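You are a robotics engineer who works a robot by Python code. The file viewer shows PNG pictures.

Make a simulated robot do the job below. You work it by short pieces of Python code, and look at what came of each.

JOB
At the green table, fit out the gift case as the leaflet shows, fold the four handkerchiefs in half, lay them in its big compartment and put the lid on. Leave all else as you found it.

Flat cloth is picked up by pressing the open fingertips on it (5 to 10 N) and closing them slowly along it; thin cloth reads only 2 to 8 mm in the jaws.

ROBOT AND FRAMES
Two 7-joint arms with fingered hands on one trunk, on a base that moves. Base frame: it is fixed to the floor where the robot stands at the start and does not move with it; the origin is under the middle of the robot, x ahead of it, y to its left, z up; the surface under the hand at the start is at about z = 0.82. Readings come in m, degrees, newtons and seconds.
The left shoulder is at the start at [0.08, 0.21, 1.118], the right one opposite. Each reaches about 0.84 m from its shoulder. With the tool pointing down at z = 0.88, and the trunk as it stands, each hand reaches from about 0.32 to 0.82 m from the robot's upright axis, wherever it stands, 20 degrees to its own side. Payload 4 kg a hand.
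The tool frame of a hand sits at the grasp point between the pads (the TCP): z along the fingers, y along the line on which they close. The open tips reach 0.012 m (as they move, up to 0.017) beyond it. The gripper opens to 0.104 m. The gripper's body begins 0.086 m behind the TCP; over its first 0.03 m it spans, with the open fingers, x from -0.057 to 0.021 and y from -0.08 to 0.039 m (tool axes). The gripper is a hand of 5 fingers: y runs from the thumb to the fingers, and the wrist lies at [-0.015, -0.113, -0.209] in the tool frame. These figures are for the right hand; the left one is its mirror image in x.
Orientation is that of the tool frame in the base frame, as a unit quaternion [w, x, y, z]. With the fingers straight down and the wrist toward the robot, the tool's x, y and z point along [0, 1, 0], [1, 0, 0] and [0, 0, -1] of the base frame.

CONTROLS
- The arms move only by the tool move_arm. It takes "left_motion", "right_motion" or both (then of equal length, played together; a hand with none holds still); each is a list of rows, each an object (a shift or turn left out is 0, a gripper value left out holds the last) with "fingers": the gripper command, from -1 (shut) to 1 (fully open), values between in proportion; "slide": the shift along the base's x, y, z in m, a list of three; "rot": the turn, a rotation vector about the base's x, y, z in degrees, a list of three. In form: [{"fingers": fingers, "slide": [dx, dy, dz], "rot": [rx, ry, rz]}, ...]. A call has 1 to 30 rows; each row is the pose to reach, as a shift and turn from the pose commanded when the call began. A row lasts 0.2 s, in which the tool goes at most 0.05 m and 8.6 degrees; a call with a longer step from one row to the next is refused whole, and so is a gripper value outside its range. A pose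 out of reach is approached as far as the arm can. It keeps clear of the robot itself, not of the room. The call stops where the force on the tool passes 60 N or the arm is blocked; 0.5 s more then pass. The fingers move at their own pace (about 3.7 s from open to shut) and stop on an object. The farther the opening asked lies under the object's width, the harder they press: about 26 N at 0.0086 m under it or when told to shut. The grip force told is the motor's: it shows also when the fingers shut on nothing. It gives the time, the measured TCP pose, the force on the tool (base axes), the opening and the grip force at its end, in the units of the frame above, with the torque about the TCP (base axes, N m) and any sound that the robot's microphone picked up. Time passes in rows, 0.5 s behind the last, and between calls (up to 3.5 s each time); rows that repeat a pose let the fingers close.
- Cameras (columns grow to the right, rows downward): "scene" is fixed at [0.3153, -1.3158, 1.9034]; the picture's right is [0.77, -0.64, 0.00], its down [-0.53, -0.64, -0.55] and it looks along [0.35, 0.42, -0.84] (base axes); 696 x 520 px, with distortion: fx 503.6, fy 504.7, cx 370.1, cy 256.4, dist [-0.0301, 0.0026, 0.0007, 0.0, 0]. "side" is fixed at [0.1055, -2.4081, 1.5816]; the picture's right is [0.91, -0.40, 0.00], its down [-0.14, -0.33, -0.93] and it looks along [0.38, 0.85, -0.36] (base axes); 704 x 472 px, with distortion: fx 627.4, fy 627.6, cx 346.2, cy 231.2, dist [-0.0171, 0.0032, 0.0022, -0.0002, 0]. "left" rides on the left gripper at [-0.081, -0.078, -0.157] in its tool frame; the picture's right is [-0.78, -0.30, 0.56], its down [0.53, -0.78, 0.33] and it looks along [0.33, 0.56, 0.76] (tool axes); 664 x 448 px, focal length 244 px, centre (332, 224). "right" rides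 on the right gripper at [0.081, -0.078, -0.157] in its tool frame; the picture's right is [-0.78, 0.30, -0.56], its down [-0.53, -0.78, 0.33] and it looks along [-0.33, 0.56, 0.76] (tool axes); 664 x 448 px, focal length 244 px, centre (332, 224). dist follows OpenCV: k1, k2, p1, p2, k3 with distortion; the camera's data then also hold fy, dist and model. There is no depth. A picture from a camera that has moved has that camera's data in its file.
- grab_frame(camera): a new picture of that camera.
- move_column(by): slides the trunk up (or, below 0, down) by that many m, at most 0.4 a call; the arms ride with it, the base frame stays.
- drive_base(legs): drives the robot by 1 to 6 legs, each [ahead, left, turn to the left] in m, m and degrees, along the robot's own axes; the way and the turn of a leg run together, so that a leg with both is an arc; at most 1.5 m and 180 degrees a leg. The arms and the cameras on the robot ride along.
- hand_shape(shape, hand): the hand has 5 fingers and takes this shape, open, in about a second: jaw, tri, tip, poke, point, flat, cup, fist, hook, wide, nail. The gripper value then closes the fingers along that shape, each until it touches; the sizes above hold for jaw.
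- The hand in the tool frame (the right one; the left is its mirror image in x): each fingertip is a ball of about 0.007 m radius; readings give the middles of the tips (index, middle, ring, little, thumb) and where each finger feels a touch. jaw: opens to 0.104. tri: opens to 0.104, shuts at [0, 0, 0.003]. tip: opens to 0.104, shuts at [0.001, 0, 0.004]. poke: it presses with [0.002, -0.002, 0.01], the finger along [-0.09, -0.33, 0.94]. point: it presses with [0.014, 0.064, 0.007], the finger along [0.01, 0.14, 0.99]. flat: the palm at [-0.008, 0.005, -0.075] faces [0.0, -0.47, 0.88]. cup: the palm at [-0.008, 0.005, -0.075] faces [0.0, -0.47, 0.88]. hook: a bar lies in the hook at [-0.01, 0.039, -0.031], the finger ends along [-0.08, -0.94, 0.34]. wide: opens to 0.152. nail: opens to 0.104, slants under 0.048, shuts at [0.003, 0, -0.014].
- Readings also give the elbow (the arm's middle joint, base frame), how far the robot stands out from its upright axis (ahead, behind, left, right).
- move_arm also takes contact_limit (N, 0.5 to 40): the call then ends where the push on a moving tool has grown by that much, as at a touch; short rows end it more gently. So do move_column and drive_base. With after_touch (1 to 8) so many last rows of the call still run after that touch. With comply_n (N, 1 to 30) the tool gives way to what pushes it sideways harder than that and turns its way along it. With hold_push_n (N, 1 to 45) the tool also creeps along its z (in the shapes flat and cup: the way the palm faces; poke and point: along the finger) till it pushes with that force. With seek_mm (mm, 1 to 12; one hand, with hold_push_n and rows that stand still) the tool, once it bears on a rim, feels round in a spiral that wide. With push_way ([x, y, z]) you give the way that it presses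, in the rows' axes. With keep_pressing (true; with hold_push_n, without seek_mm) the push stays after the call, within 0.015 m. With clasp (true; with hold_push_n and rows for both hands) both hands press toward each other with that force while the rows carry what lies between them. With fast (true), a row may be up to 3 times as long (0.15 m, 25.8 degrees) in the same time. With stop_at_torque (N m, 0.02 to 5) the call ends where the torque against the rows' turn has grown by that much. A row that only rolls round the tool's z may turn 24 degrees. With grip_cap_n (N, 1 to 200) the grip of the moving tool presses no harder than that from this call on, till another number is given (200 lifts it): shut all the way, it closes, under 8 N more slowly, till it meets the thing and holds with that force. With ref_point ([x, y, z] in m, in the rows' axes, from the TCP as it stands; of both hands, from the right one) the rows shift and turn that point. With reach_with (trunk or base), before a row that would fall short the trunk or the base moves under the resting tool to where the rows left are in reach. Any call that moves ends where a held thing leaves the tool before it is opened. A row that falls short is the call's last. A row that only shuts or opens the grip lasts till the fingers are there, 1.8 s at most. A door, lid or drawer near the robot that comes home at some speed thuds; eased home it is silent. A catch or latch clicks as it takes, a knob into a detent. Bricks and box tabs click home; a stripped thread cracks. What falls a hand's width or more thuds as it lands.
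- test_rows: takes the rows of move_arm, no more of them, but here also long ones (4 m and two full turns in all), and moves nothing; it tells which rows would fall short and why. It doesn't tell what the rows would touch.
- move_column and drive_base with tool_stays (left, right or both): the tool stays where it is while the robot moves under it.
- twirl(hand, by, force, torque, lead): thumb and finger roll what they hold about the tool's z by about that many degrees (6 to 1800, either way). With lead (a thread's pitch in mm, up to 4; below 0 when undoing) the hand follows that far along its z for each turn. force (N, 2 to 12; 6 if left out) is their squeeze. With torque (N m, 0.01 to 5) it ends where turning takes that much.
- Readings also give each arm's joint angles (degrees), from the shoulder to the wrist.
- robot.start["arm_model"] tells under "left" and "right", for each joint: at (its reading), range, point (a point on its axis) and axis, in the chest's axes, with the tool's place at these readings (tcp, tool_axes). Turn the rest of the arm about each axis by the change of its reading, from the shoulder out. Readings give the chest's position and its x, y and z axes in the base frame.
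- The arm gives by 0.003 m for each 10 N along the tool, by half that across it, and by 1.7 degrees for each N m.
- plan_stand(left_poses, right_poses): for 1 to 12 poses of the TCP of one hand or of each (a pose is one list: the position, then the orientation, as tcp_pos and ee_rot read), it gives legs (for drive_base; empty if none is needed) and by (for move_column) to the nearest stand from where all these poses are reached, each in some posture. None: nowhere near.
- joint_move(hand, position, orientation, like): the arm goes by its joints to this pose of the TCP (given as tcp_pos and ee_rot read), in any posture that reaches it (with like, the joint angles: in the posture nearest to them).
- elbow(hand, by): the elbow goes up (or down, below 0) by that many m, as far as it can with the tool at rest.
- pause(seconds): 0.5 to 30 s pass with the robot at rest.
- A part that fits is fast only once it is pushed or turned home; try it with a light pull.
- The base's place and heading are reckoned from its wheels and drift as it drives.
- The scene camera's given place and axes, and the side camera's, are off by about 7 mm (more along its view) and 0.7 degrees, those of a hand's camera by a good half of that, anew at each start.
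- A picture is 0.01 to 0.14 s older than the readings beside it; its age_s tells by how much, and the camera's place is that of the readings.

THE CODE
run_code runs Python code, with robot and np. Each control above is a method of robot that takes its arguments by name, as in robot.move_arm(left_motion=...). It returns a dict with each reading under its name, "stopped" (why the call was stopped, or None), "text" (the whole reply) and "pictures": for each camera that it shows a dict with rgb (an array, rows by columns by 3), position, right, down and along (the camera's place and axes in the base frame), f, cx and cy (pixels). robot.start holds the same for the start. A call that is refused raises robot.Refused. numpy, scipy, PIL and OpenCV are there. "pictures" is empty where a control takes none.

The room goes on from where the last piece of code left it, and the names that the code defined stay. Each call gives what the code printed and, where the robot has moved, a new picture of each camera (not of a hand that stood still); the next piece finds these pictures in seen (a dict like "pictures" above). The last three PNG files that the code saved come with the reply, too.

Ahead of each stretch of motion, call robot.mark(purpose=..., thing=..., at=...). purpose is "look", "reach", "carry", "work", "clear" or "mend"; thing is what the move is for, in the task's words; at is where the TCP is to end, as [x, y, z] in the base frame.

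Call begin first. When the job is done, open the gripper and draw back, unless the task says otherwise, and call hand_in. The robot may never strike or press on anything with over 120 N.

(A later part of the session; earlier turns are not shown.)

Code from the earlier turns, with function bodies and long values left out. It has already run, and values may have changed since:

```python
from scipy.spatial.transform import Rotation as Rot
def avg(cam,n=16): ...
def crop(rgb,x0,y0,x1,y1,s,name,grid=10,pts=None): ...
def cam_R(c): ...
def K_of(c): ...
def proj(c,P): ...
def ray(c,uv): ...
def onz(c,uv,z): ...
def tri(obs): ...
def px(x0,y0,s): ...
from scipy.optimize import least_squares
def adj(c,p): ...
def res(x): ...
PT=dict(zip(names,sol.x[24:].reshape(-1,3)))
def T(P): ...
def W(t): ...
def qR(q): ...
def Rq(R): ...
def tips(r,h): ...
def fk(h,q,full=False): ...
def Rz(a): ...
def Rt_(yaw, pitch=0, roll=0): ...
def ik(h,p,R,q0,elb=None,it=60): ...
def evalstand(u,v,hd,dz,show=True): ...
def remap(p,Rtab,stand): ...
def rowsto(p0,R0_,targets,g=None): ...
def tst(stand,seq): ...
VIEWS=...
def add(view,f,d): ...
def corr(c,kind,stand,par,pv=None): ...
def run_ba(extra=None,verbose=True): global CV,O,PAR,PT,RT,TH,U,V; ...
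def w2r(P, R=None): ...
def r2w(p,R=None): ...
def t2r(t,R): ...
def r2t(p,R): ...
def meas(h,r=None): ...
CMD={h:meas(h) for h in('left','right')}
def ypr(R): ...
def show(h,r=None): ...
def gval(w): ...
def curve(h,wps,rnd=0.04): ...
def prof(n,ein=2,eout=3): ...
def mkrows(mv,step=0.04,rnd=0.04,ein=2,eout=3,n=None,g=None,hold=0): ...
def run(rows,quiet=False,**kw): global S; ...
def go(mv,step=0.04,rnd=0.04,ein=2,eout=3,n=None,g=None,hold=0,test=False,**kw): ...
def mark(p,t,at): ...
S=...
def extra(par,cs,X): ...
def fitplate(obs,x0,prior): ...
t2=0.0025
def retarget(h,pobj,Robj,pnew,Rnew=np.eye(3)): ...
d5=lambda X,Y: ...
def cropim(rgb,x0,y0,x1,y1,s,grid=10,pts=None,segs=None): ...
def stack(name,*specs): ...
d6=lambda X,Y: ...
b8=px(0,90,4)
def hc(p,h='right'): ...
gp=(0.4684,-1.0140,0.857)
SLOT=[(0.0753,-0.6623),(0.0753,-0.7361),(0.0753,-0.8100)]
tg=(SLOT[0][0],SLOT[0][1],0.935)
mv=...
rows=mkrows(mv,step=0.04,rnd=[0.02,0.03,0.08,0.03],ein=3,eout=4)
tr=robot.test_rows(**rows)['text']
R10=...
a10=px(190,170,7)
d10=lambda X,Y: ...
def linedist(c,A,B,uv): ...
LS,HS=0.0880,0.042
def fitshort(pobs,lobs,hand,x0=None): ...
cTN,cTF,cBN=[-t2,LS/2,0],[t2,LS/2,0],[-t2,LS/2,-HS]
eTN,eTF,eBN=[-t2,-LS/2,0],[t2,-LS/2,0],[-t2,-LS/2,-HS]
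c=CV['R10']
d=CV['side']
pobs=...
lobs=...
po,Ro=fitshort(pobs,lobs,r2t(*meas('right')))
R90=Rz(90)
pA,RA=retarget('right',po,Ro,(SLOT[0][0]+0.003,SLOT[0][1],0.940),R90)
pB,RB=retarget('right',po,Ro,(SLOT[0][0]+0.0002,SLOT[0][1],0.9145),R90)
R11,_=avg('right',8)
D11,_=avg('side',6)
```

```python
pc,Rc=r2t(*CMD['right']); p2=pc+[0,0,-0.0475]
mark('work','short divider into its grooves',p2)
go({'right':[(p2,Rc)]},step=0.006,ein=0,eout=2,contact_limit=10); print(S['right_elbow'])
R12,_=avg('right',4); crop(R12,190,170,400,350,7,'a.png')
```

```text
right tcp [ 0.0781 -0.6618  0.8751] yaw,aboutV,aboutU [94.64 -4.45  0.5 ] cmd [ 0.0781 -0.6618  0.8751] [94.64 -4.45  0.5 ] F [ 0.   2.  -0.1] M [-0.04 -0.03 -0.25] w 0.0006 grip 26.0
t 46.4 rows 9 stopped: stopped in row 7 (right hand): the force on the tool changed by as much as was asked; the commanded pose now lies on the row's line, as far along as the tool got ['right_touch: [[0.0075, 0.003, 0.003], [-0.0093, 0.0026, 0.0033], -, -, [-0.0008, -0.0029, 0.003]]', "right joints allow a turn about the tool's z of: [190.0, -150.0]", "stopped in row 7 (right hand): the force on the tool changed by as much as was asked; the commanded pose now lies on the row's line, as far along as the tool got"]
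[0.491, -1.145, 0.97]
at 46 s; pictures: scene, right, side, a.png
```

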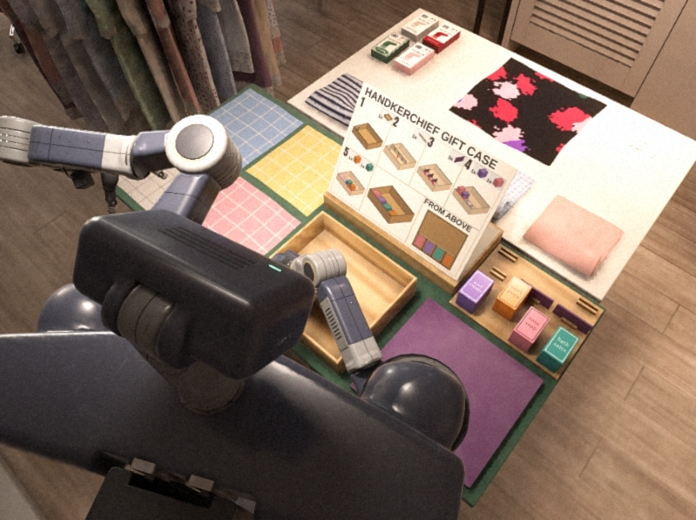

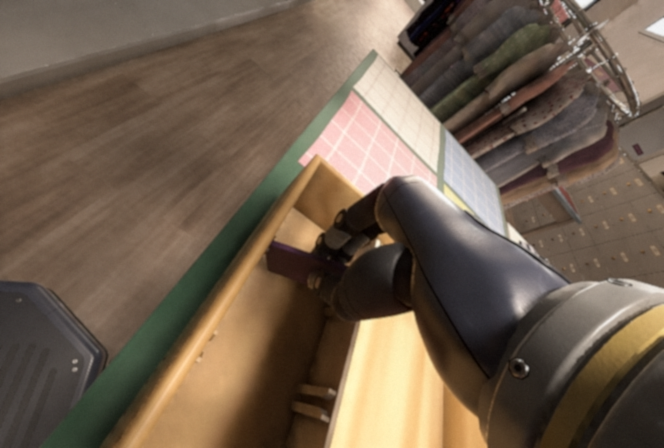

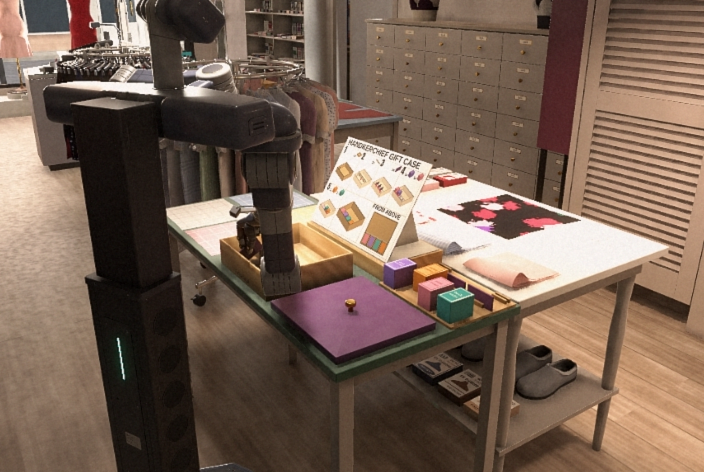

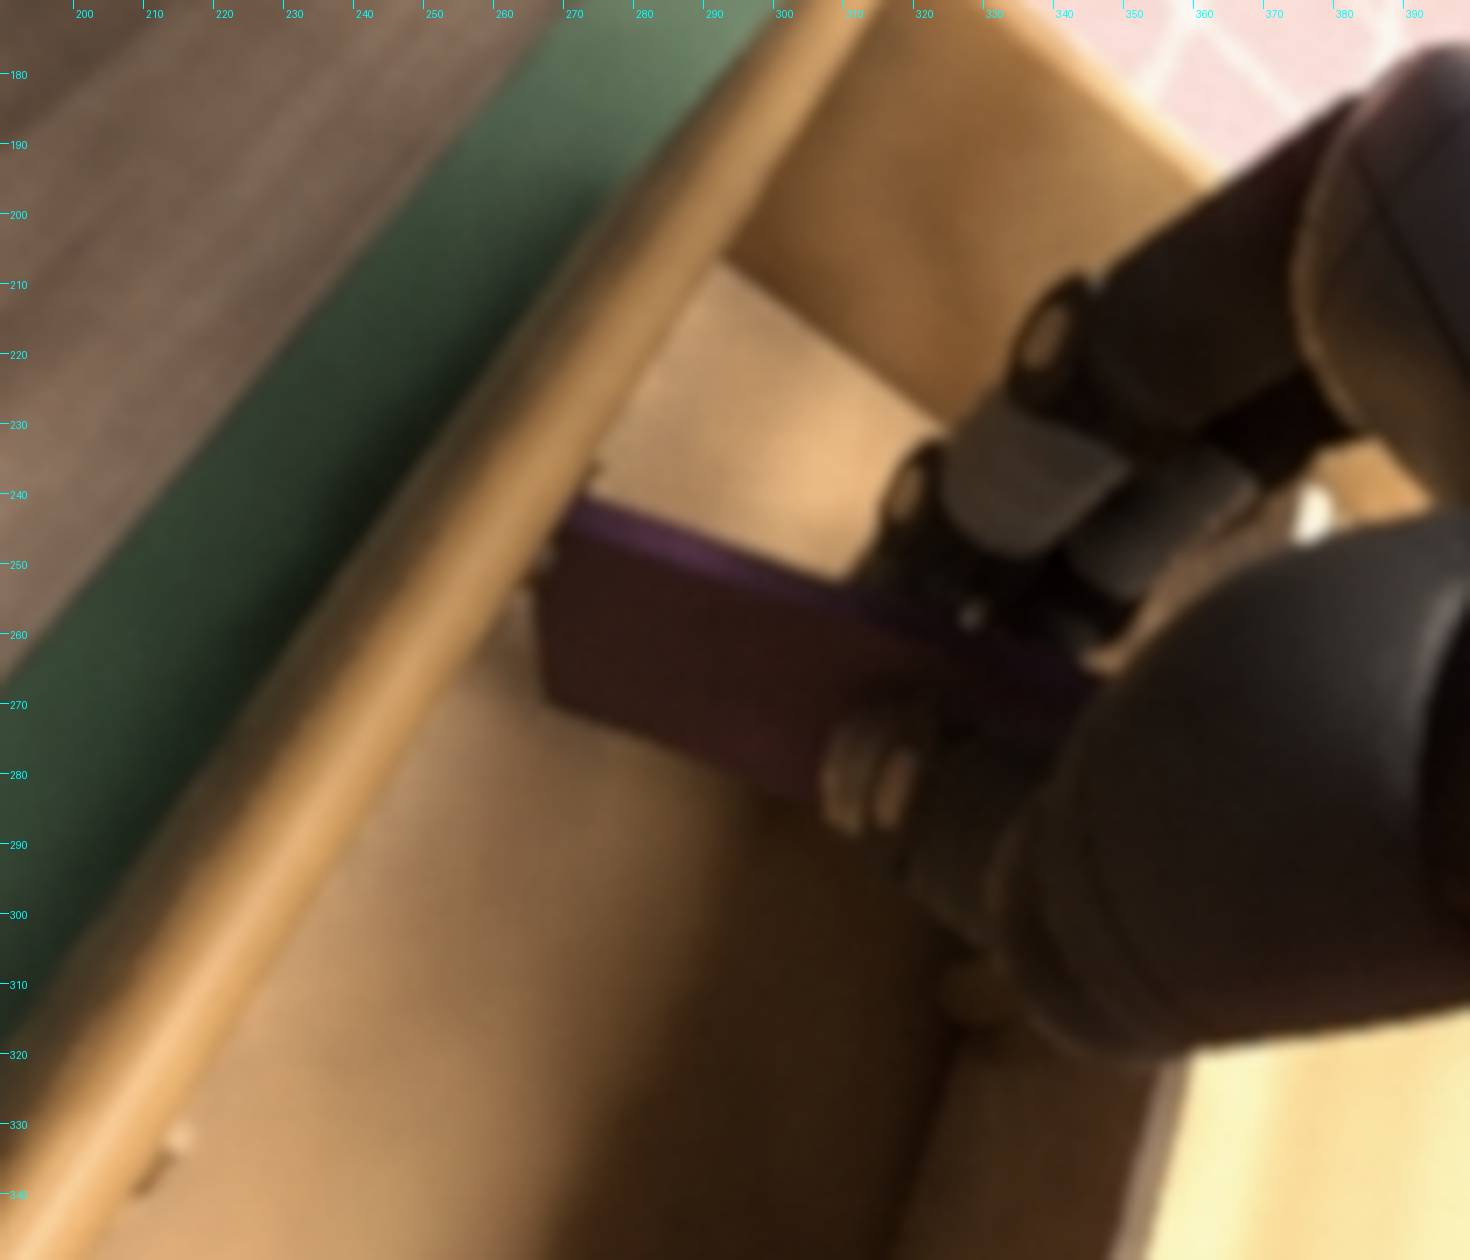

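```python
R12,_=avg('right',12); D12,_=avg('side',12); S12,_=avg('scene',6); L12,_=avg('left',8)
def gam(p,g=0.55):
    q=dict(p); q['rgb']=(255*(p['rgb']/255.)**g).astype(np.uint8); return q
crop(gam(R12),230,200,400,350,8,'a.png'); crop(gam(D12,.7),215,205,295,275,14,'b.png'); crop(L12,420,70,600,240,7,'c.png')
```

```text
at 46 s; pictures: a.png, b.png, c.png
```

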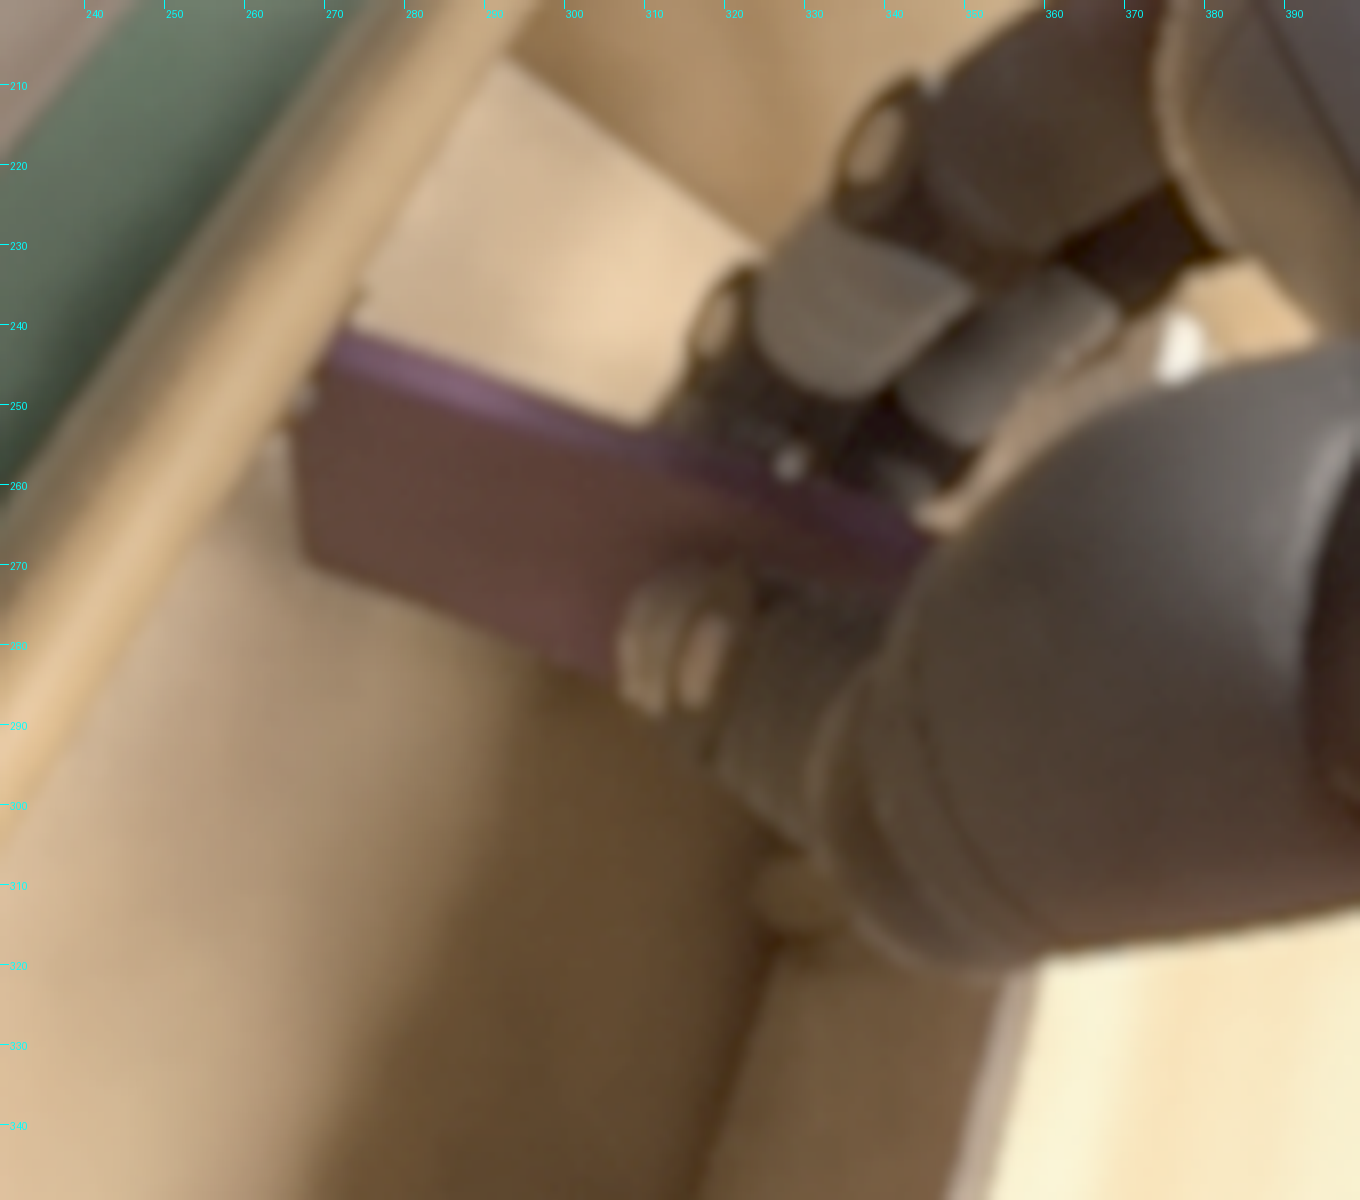

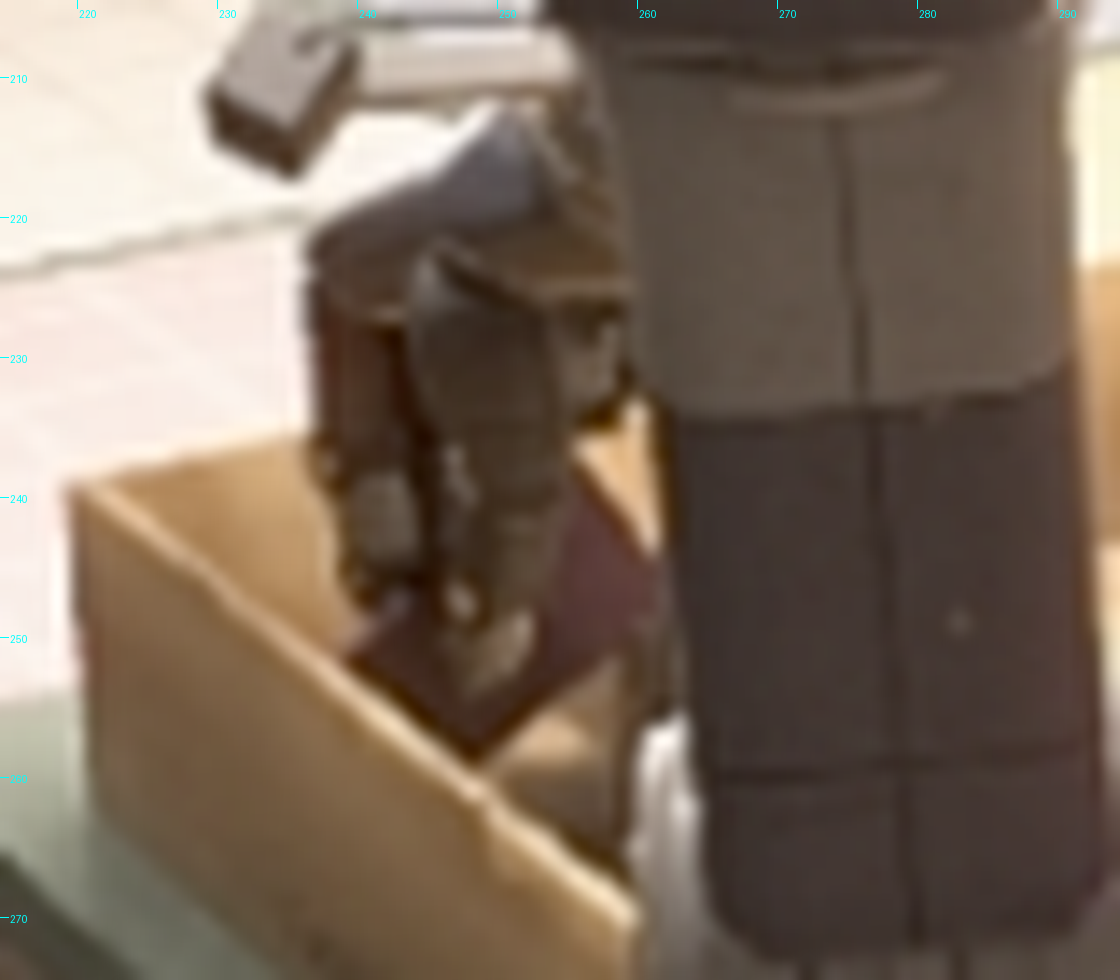

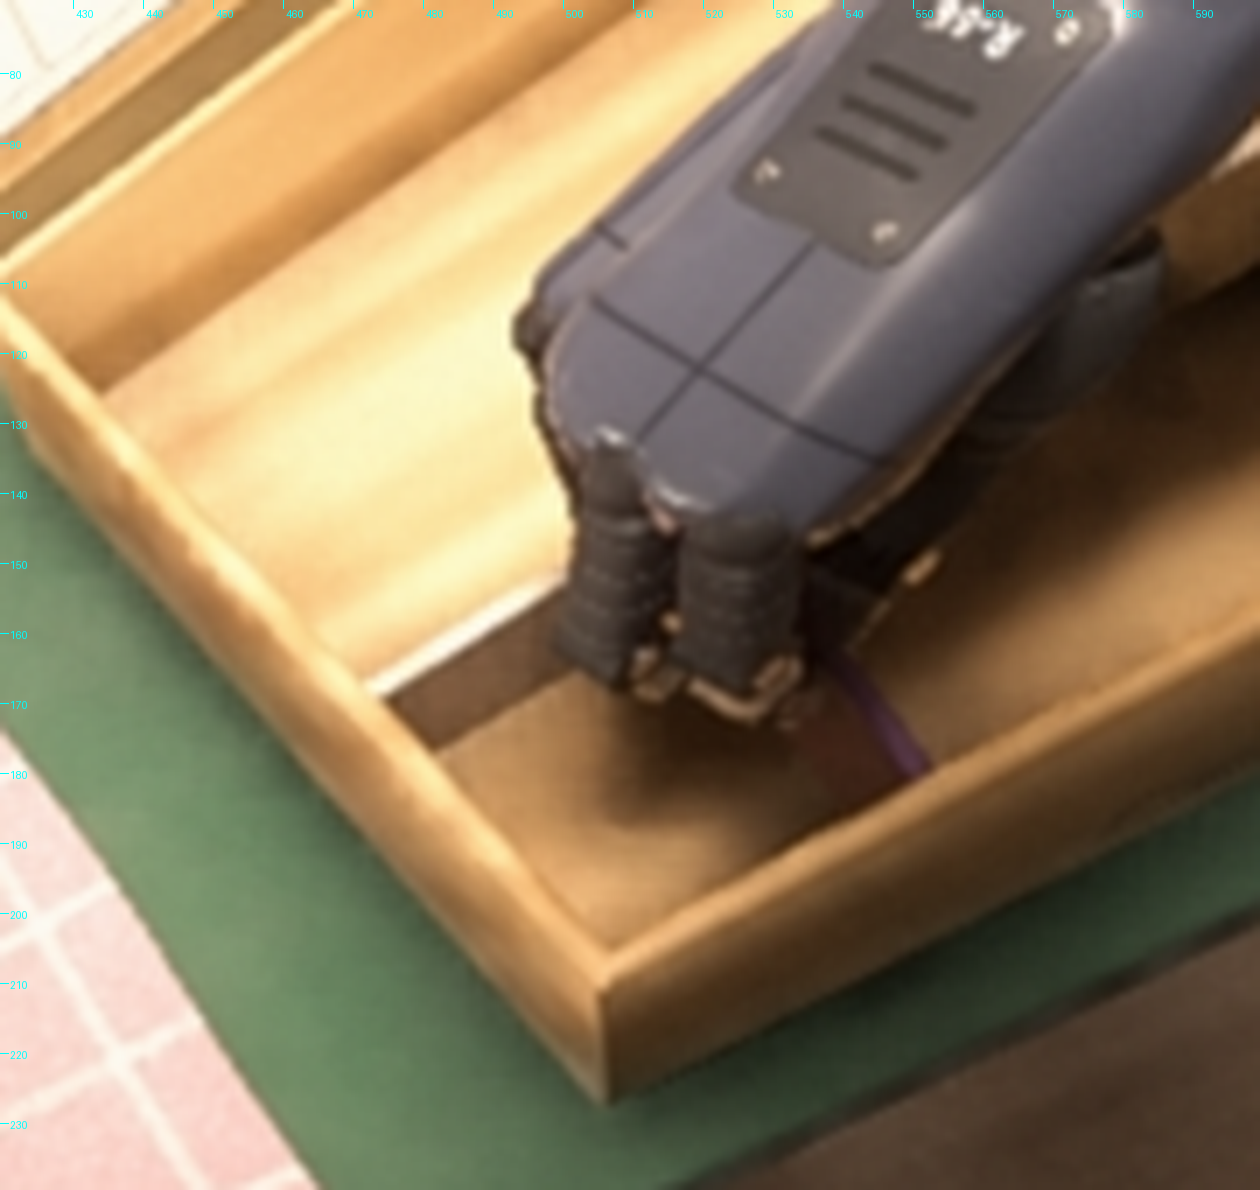

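```python
a12=px(230,200,8); d12=px(215,205,14); l12=px(420,70,7)
c=hc(R12); cl=hc(L12,'left')
print('check case corner',proj(cl,PT['case_nl']),l12(603,993), proj(c,PT['case_nl']))
pobs=[(c,cBN,a12(310,560),.5),(d,eTF,d12(572,448),.8)]
lobs=[(c,cBN,eBN,a12(610,675),.4),(c,cBN,cTN,a12(292,440),.5),(c,cTF,eTF,a12(360,325),.4),(c,cTF,eTF,a12(650,430),.4),(c,cTF,eTF,a12(915,522),.5),(c,cTN,eTN,a12(335,365),.5),
(d,cBN,eBN,d12(485,755),.4),(d,cBN,eBN,d12(620,660),.4),(d,cTF,eTF,d12(352,648),.5),(d,eTF,[t2,-LS/2,-HS],d12(645,552),.4),(cl,cTN,eTN,l12(932,770),.6),(cl,cTN,eTN,l12(865,670),.6)]
po,Ro=fitshort(pobs,lobs,r2t(*meas('right')))
for m in ([0,LS/2,0],[0,-LS/2,0]): print(po+Ro@m)
print('long top edge from left cam',T(onz(cl,l12(385,690),0.869)),T(onz(cl,l12(555,585),0.869)))
print('long top near edge from right cam',T(onz(c,a12(1005,970),0.869)),T(onz(c,a12(948,1195),0.869)),T(onz(c,a12(1042,965),0.869)),T(onz(c,a12(990,1195),0.869)))
print('near wall inner',T(onz(c,a12(500,60),0.897)),T(onz(c,a12(5,840),0.897)))
```

```text
check case corner [[504.5562 211.3171]] (505.6428571428571, 211.35714285714286) [[317.4936 152.0696]]
fit [  0.0687  -0.6625   0.8866  90.6055  -1.5399 -29.4534] 
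 sd [0.0008 0.0004 0.0005 0.6838 0.5217 1.023 ] 
 res [ 0.4  0.3  0.7  0.9  0.5  0.3  0.3  0.5 -0.4 -0.2 -2.3  0.   0.3 -0.2 -0.7  0.7  0.5 -0.5 -1.5]
 bottom ends [array([ 0.051 , -0.6611,  0.8284]), array([ 0.1277, -0.6614,  0.8717])]
[ 0.0304 -0.6623  0.865 ]
[ 0.107  -0.6626  0.9082]
long top edge from left cam [ 0.1241 -0.6012  0.869 ] [ 0.124  -0.6428  0.869 ]
long top near edge from right cam [ 0.1227 -0.6786  0.869 ] [ 0.1229 -0.7     0.869 ] [ 0.1269 -0.676   0.869 ] [ 0.1274 -0.698   0.869 ]
near wall inner [ 0.0292 -0.6484  0.897 ] [ 0.0291 -0.7207  0.897 ]
at 46 s; pictures: none, as the robot has not moved
```

```python
LS=0.0893
def Rplate(tilt): return Rot.from_euler('ZYX',[90,0,tilt],degrees=True).as_matrix()
pc,Rc=r2t(*CMD['right'])
pA,RA=retarget('right',po,Ro,(0.0745,-0.6621,0.910),Rplate(-16)); pB,RB=retarget('right',po,Ro,(0.0768,-0.6621,0.916),Rplate(1.5))
print(pA,pB,ypr(RB))
rows=mkrows({'right':[(pc+[0.0012,0,0.009],Rc),(pA,RA),(pB,RB)]},step=0.025,rnd=0.01,ein=2,eout=3); tr=robot.test_rows(**rows)['text']; print(len(rows['right_motion']),tr)
if tr.startswith('every row'):
    mark('mend','short divider',pB); run(rows); print(S['right_fingertips'],S['right_joint angles'],S['right_elbow'])
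    R13,_=avg('right',10); D13,_=avg('side',10); L13,_=avg('left',8)
    crop(gam(R13,.7),230,200,400,350,8,'a.png'); crop(gam(D13,.7),215,205,295,275,14,'b.png'); crop(L13,420,70,600,240,7,'c.png')
```

```text
[ 0.0809 -0.6619  0.8966] [ 0.0789 -0.6619  0.9013] [91.9547 -4.5671 31.5838]
10 every row is in reach
right fingertips at the last pose, as now bent (base frame): [[0.508, -0.745, 0.901], [0.522, -0.742, 0.893], [0.574, -0.746, 0.943], [0.587, -0.744, 0.941], [0.518, -0.757, 0.898]]
right tcp [ 0.0784 -0.6632  0.9005] yaw,aboutV,aboutU [92.09 -4.21 31.93] cmd [ 0.0789 -0.6619  0.9013] [91.95 -4.57 31.58] F [-0.6  0.4 -4.3] M [ 0.22  0.51 -0.06] w 0.0 grip 26.5
t 48.8 rows 10 stopped: None ['right_touch: [[0.01, 0.0026, 0.0027], [-0.0116, 0.0011, 0.004], -, -, [0.0009, -0.0037, 0.0033]]', "right joints allow a turn about the tool's z of: [160.0, -70.0]"]
[[0.0093, 0.0059, 0.0028], [-0.0113, 0.0058, 0.004], [-0.0249, -0.0043, -0.0663], [-0.0365, -0.0052, -0.0706], [0.0, -0.0079, 0.0033]] [-24.8, 29.9, 0.4, 70.5, 48.3, -84.4, -29.1] [0.518, -1.105, 0.989]
at 49 s; pictures: scene, right, side, a.png, b.png, c.png
```

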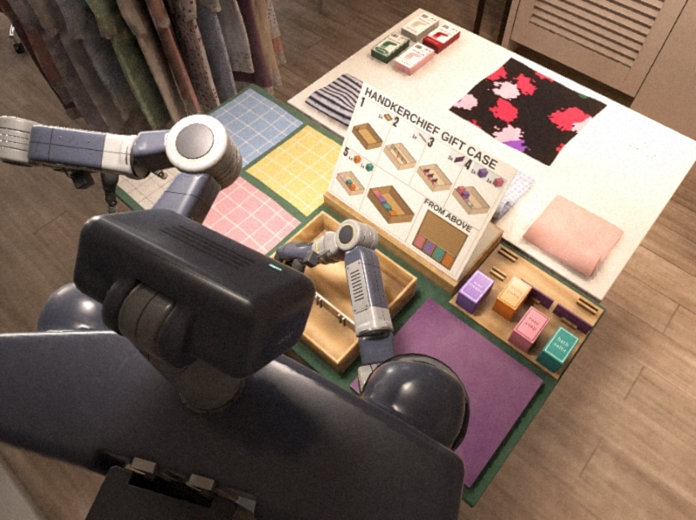

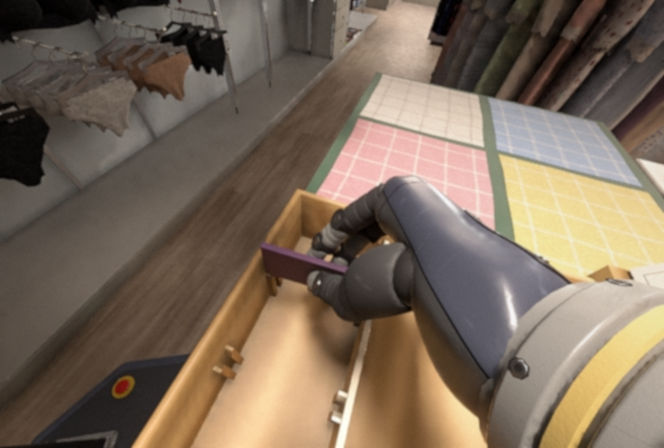

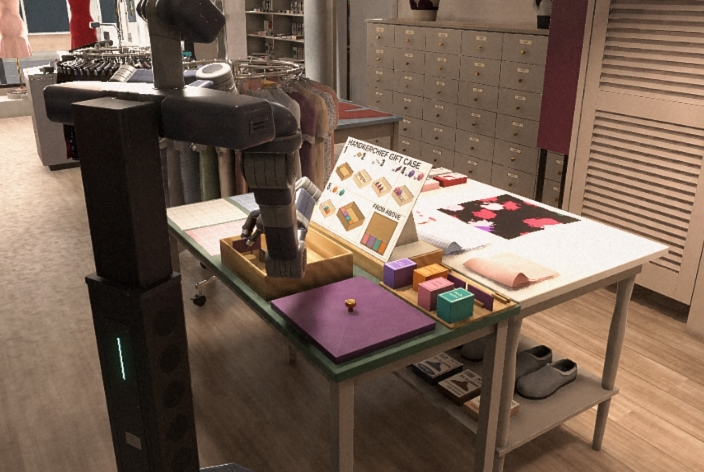

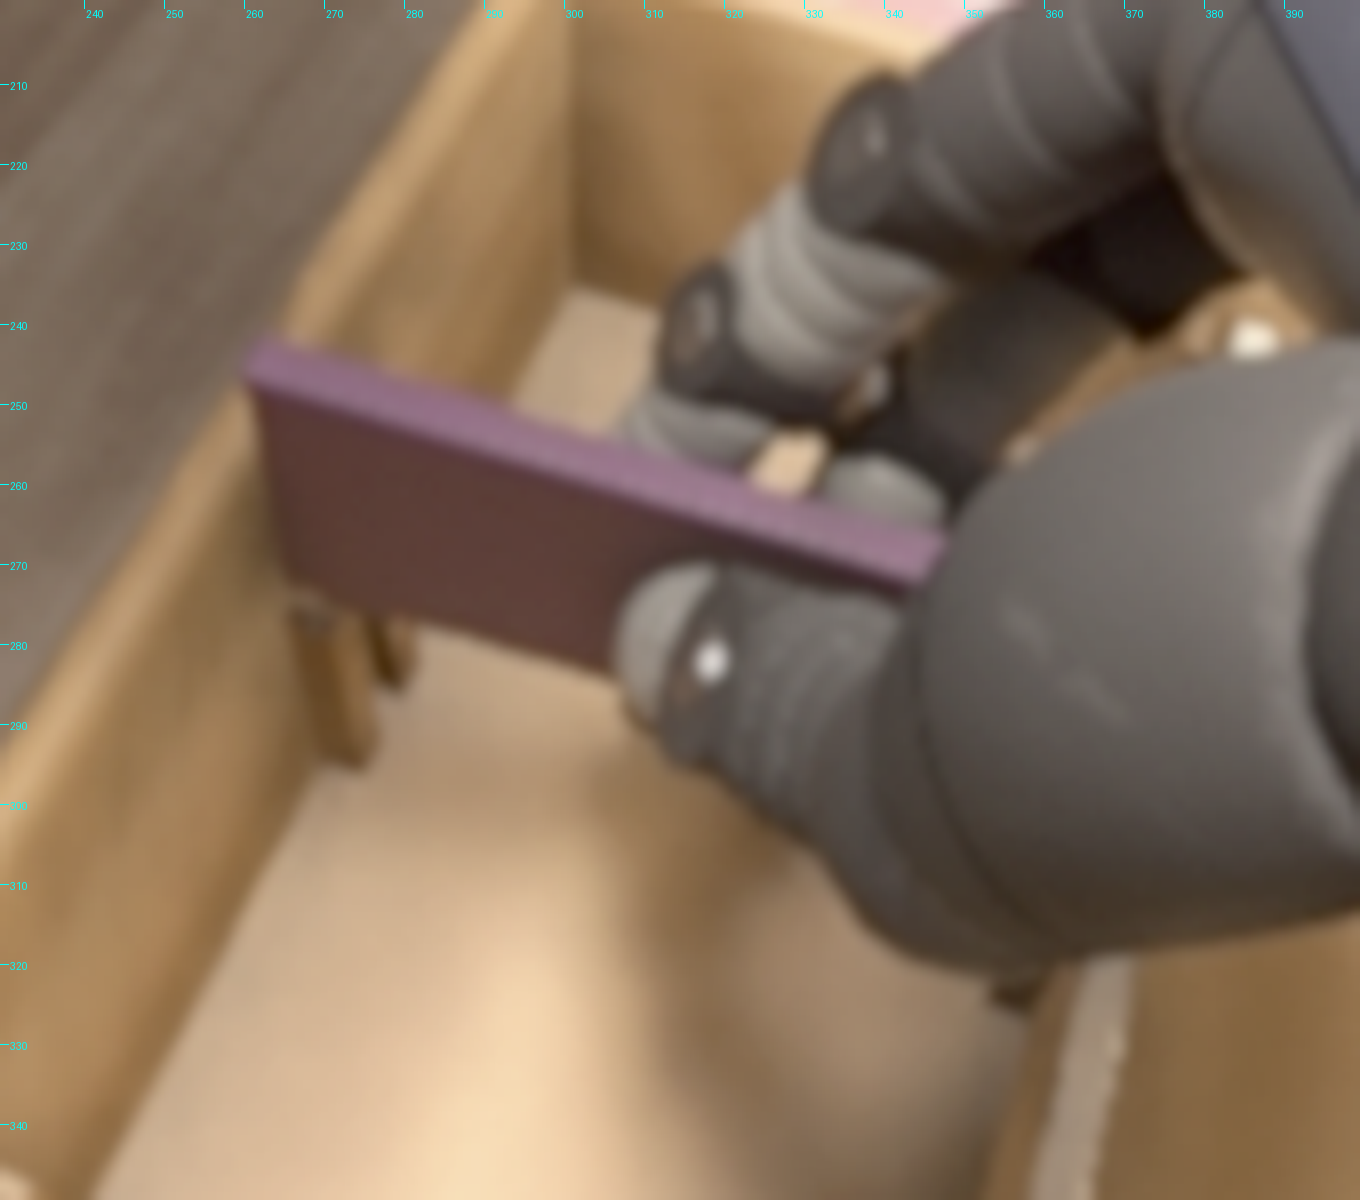

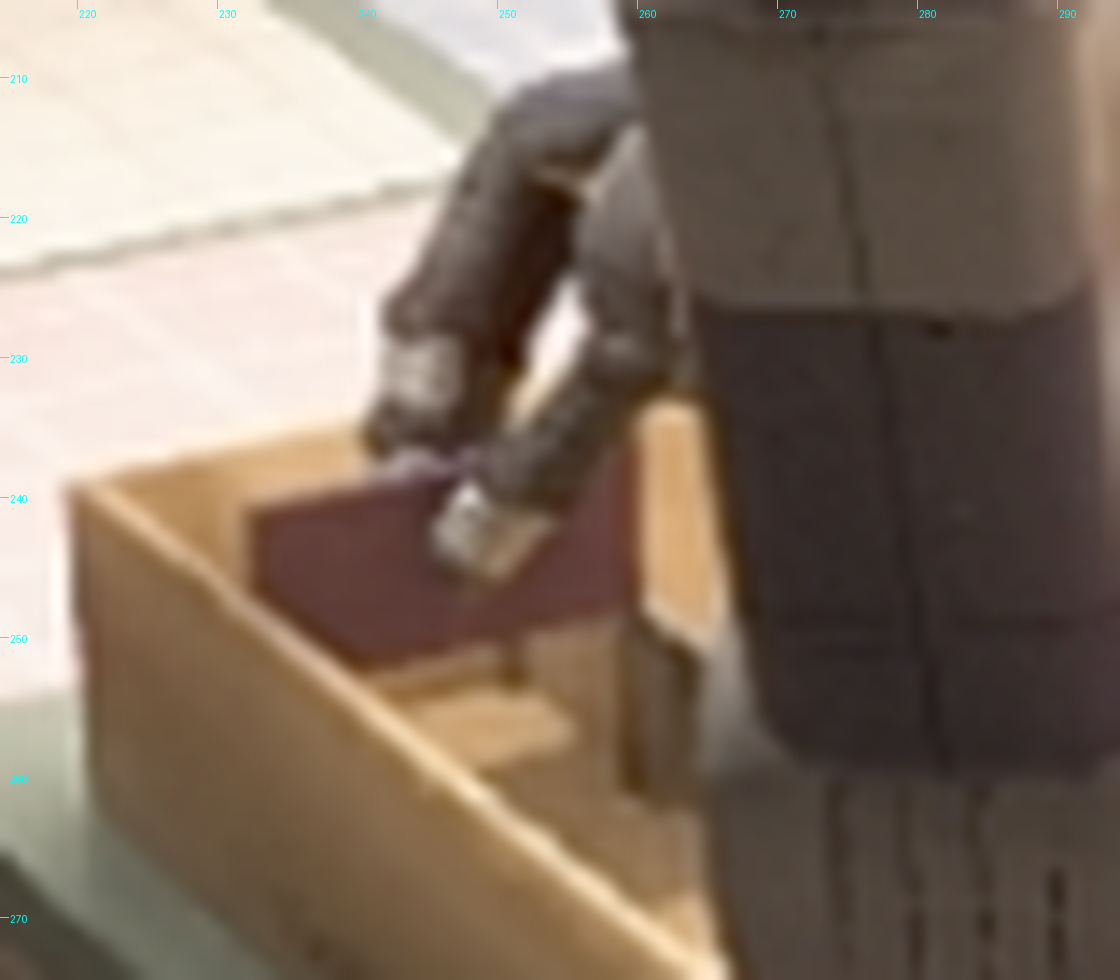

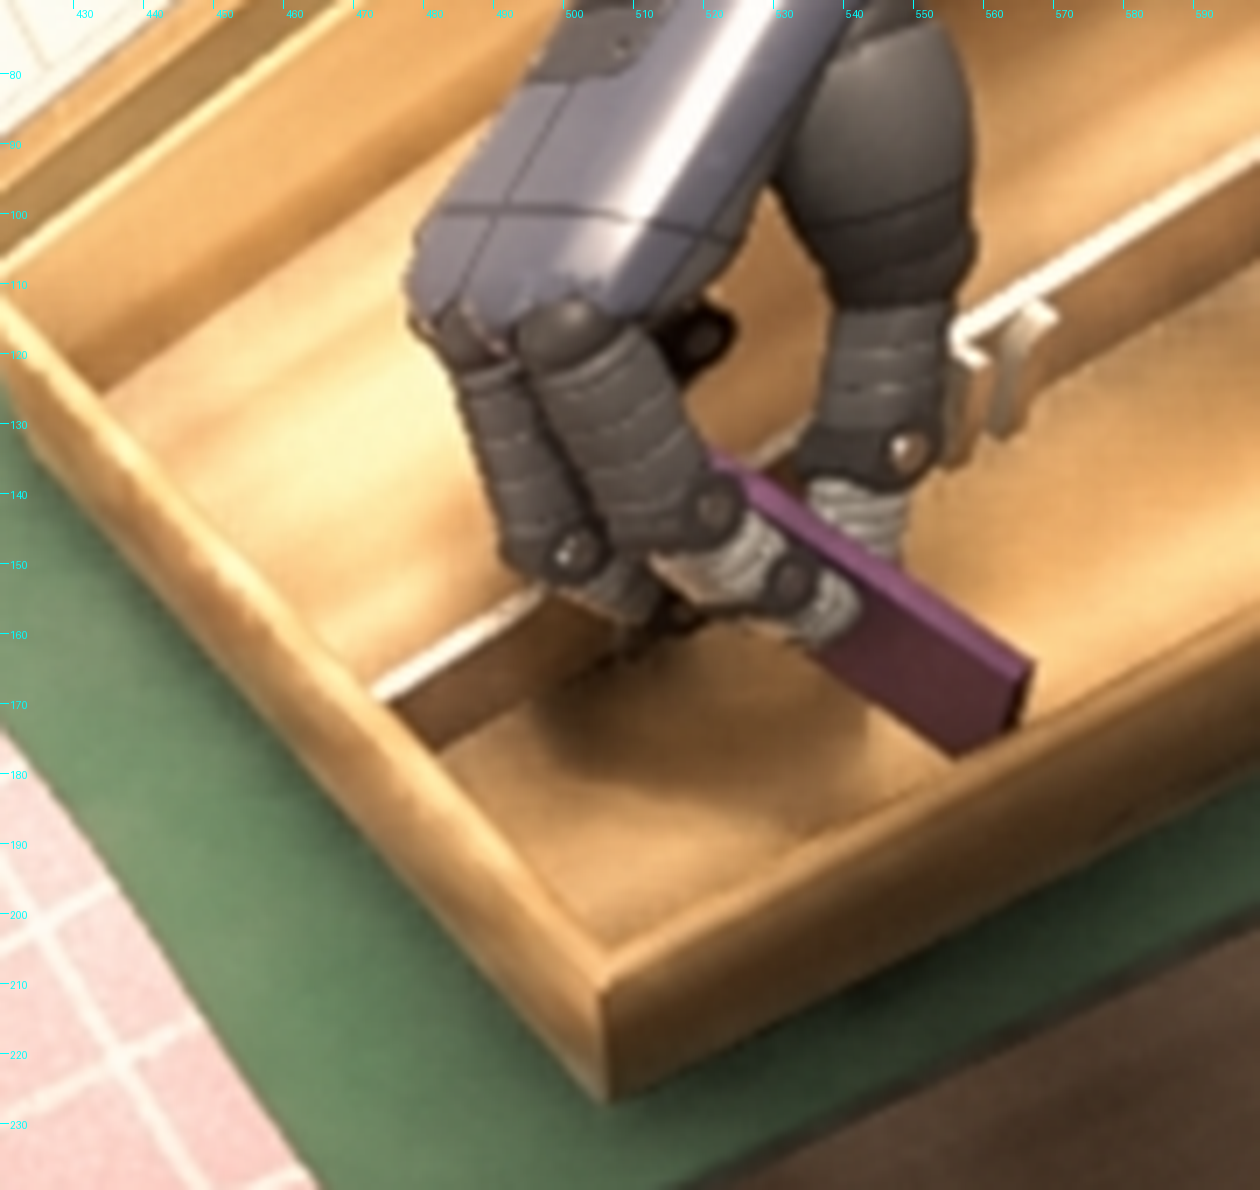

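```python
crop(L13,300,60,664,320,4,'a.png'); crop(R13,190,60,520,448,4,'b.png')
```

```text
at 49 s; pictures: a.png, b.png
```

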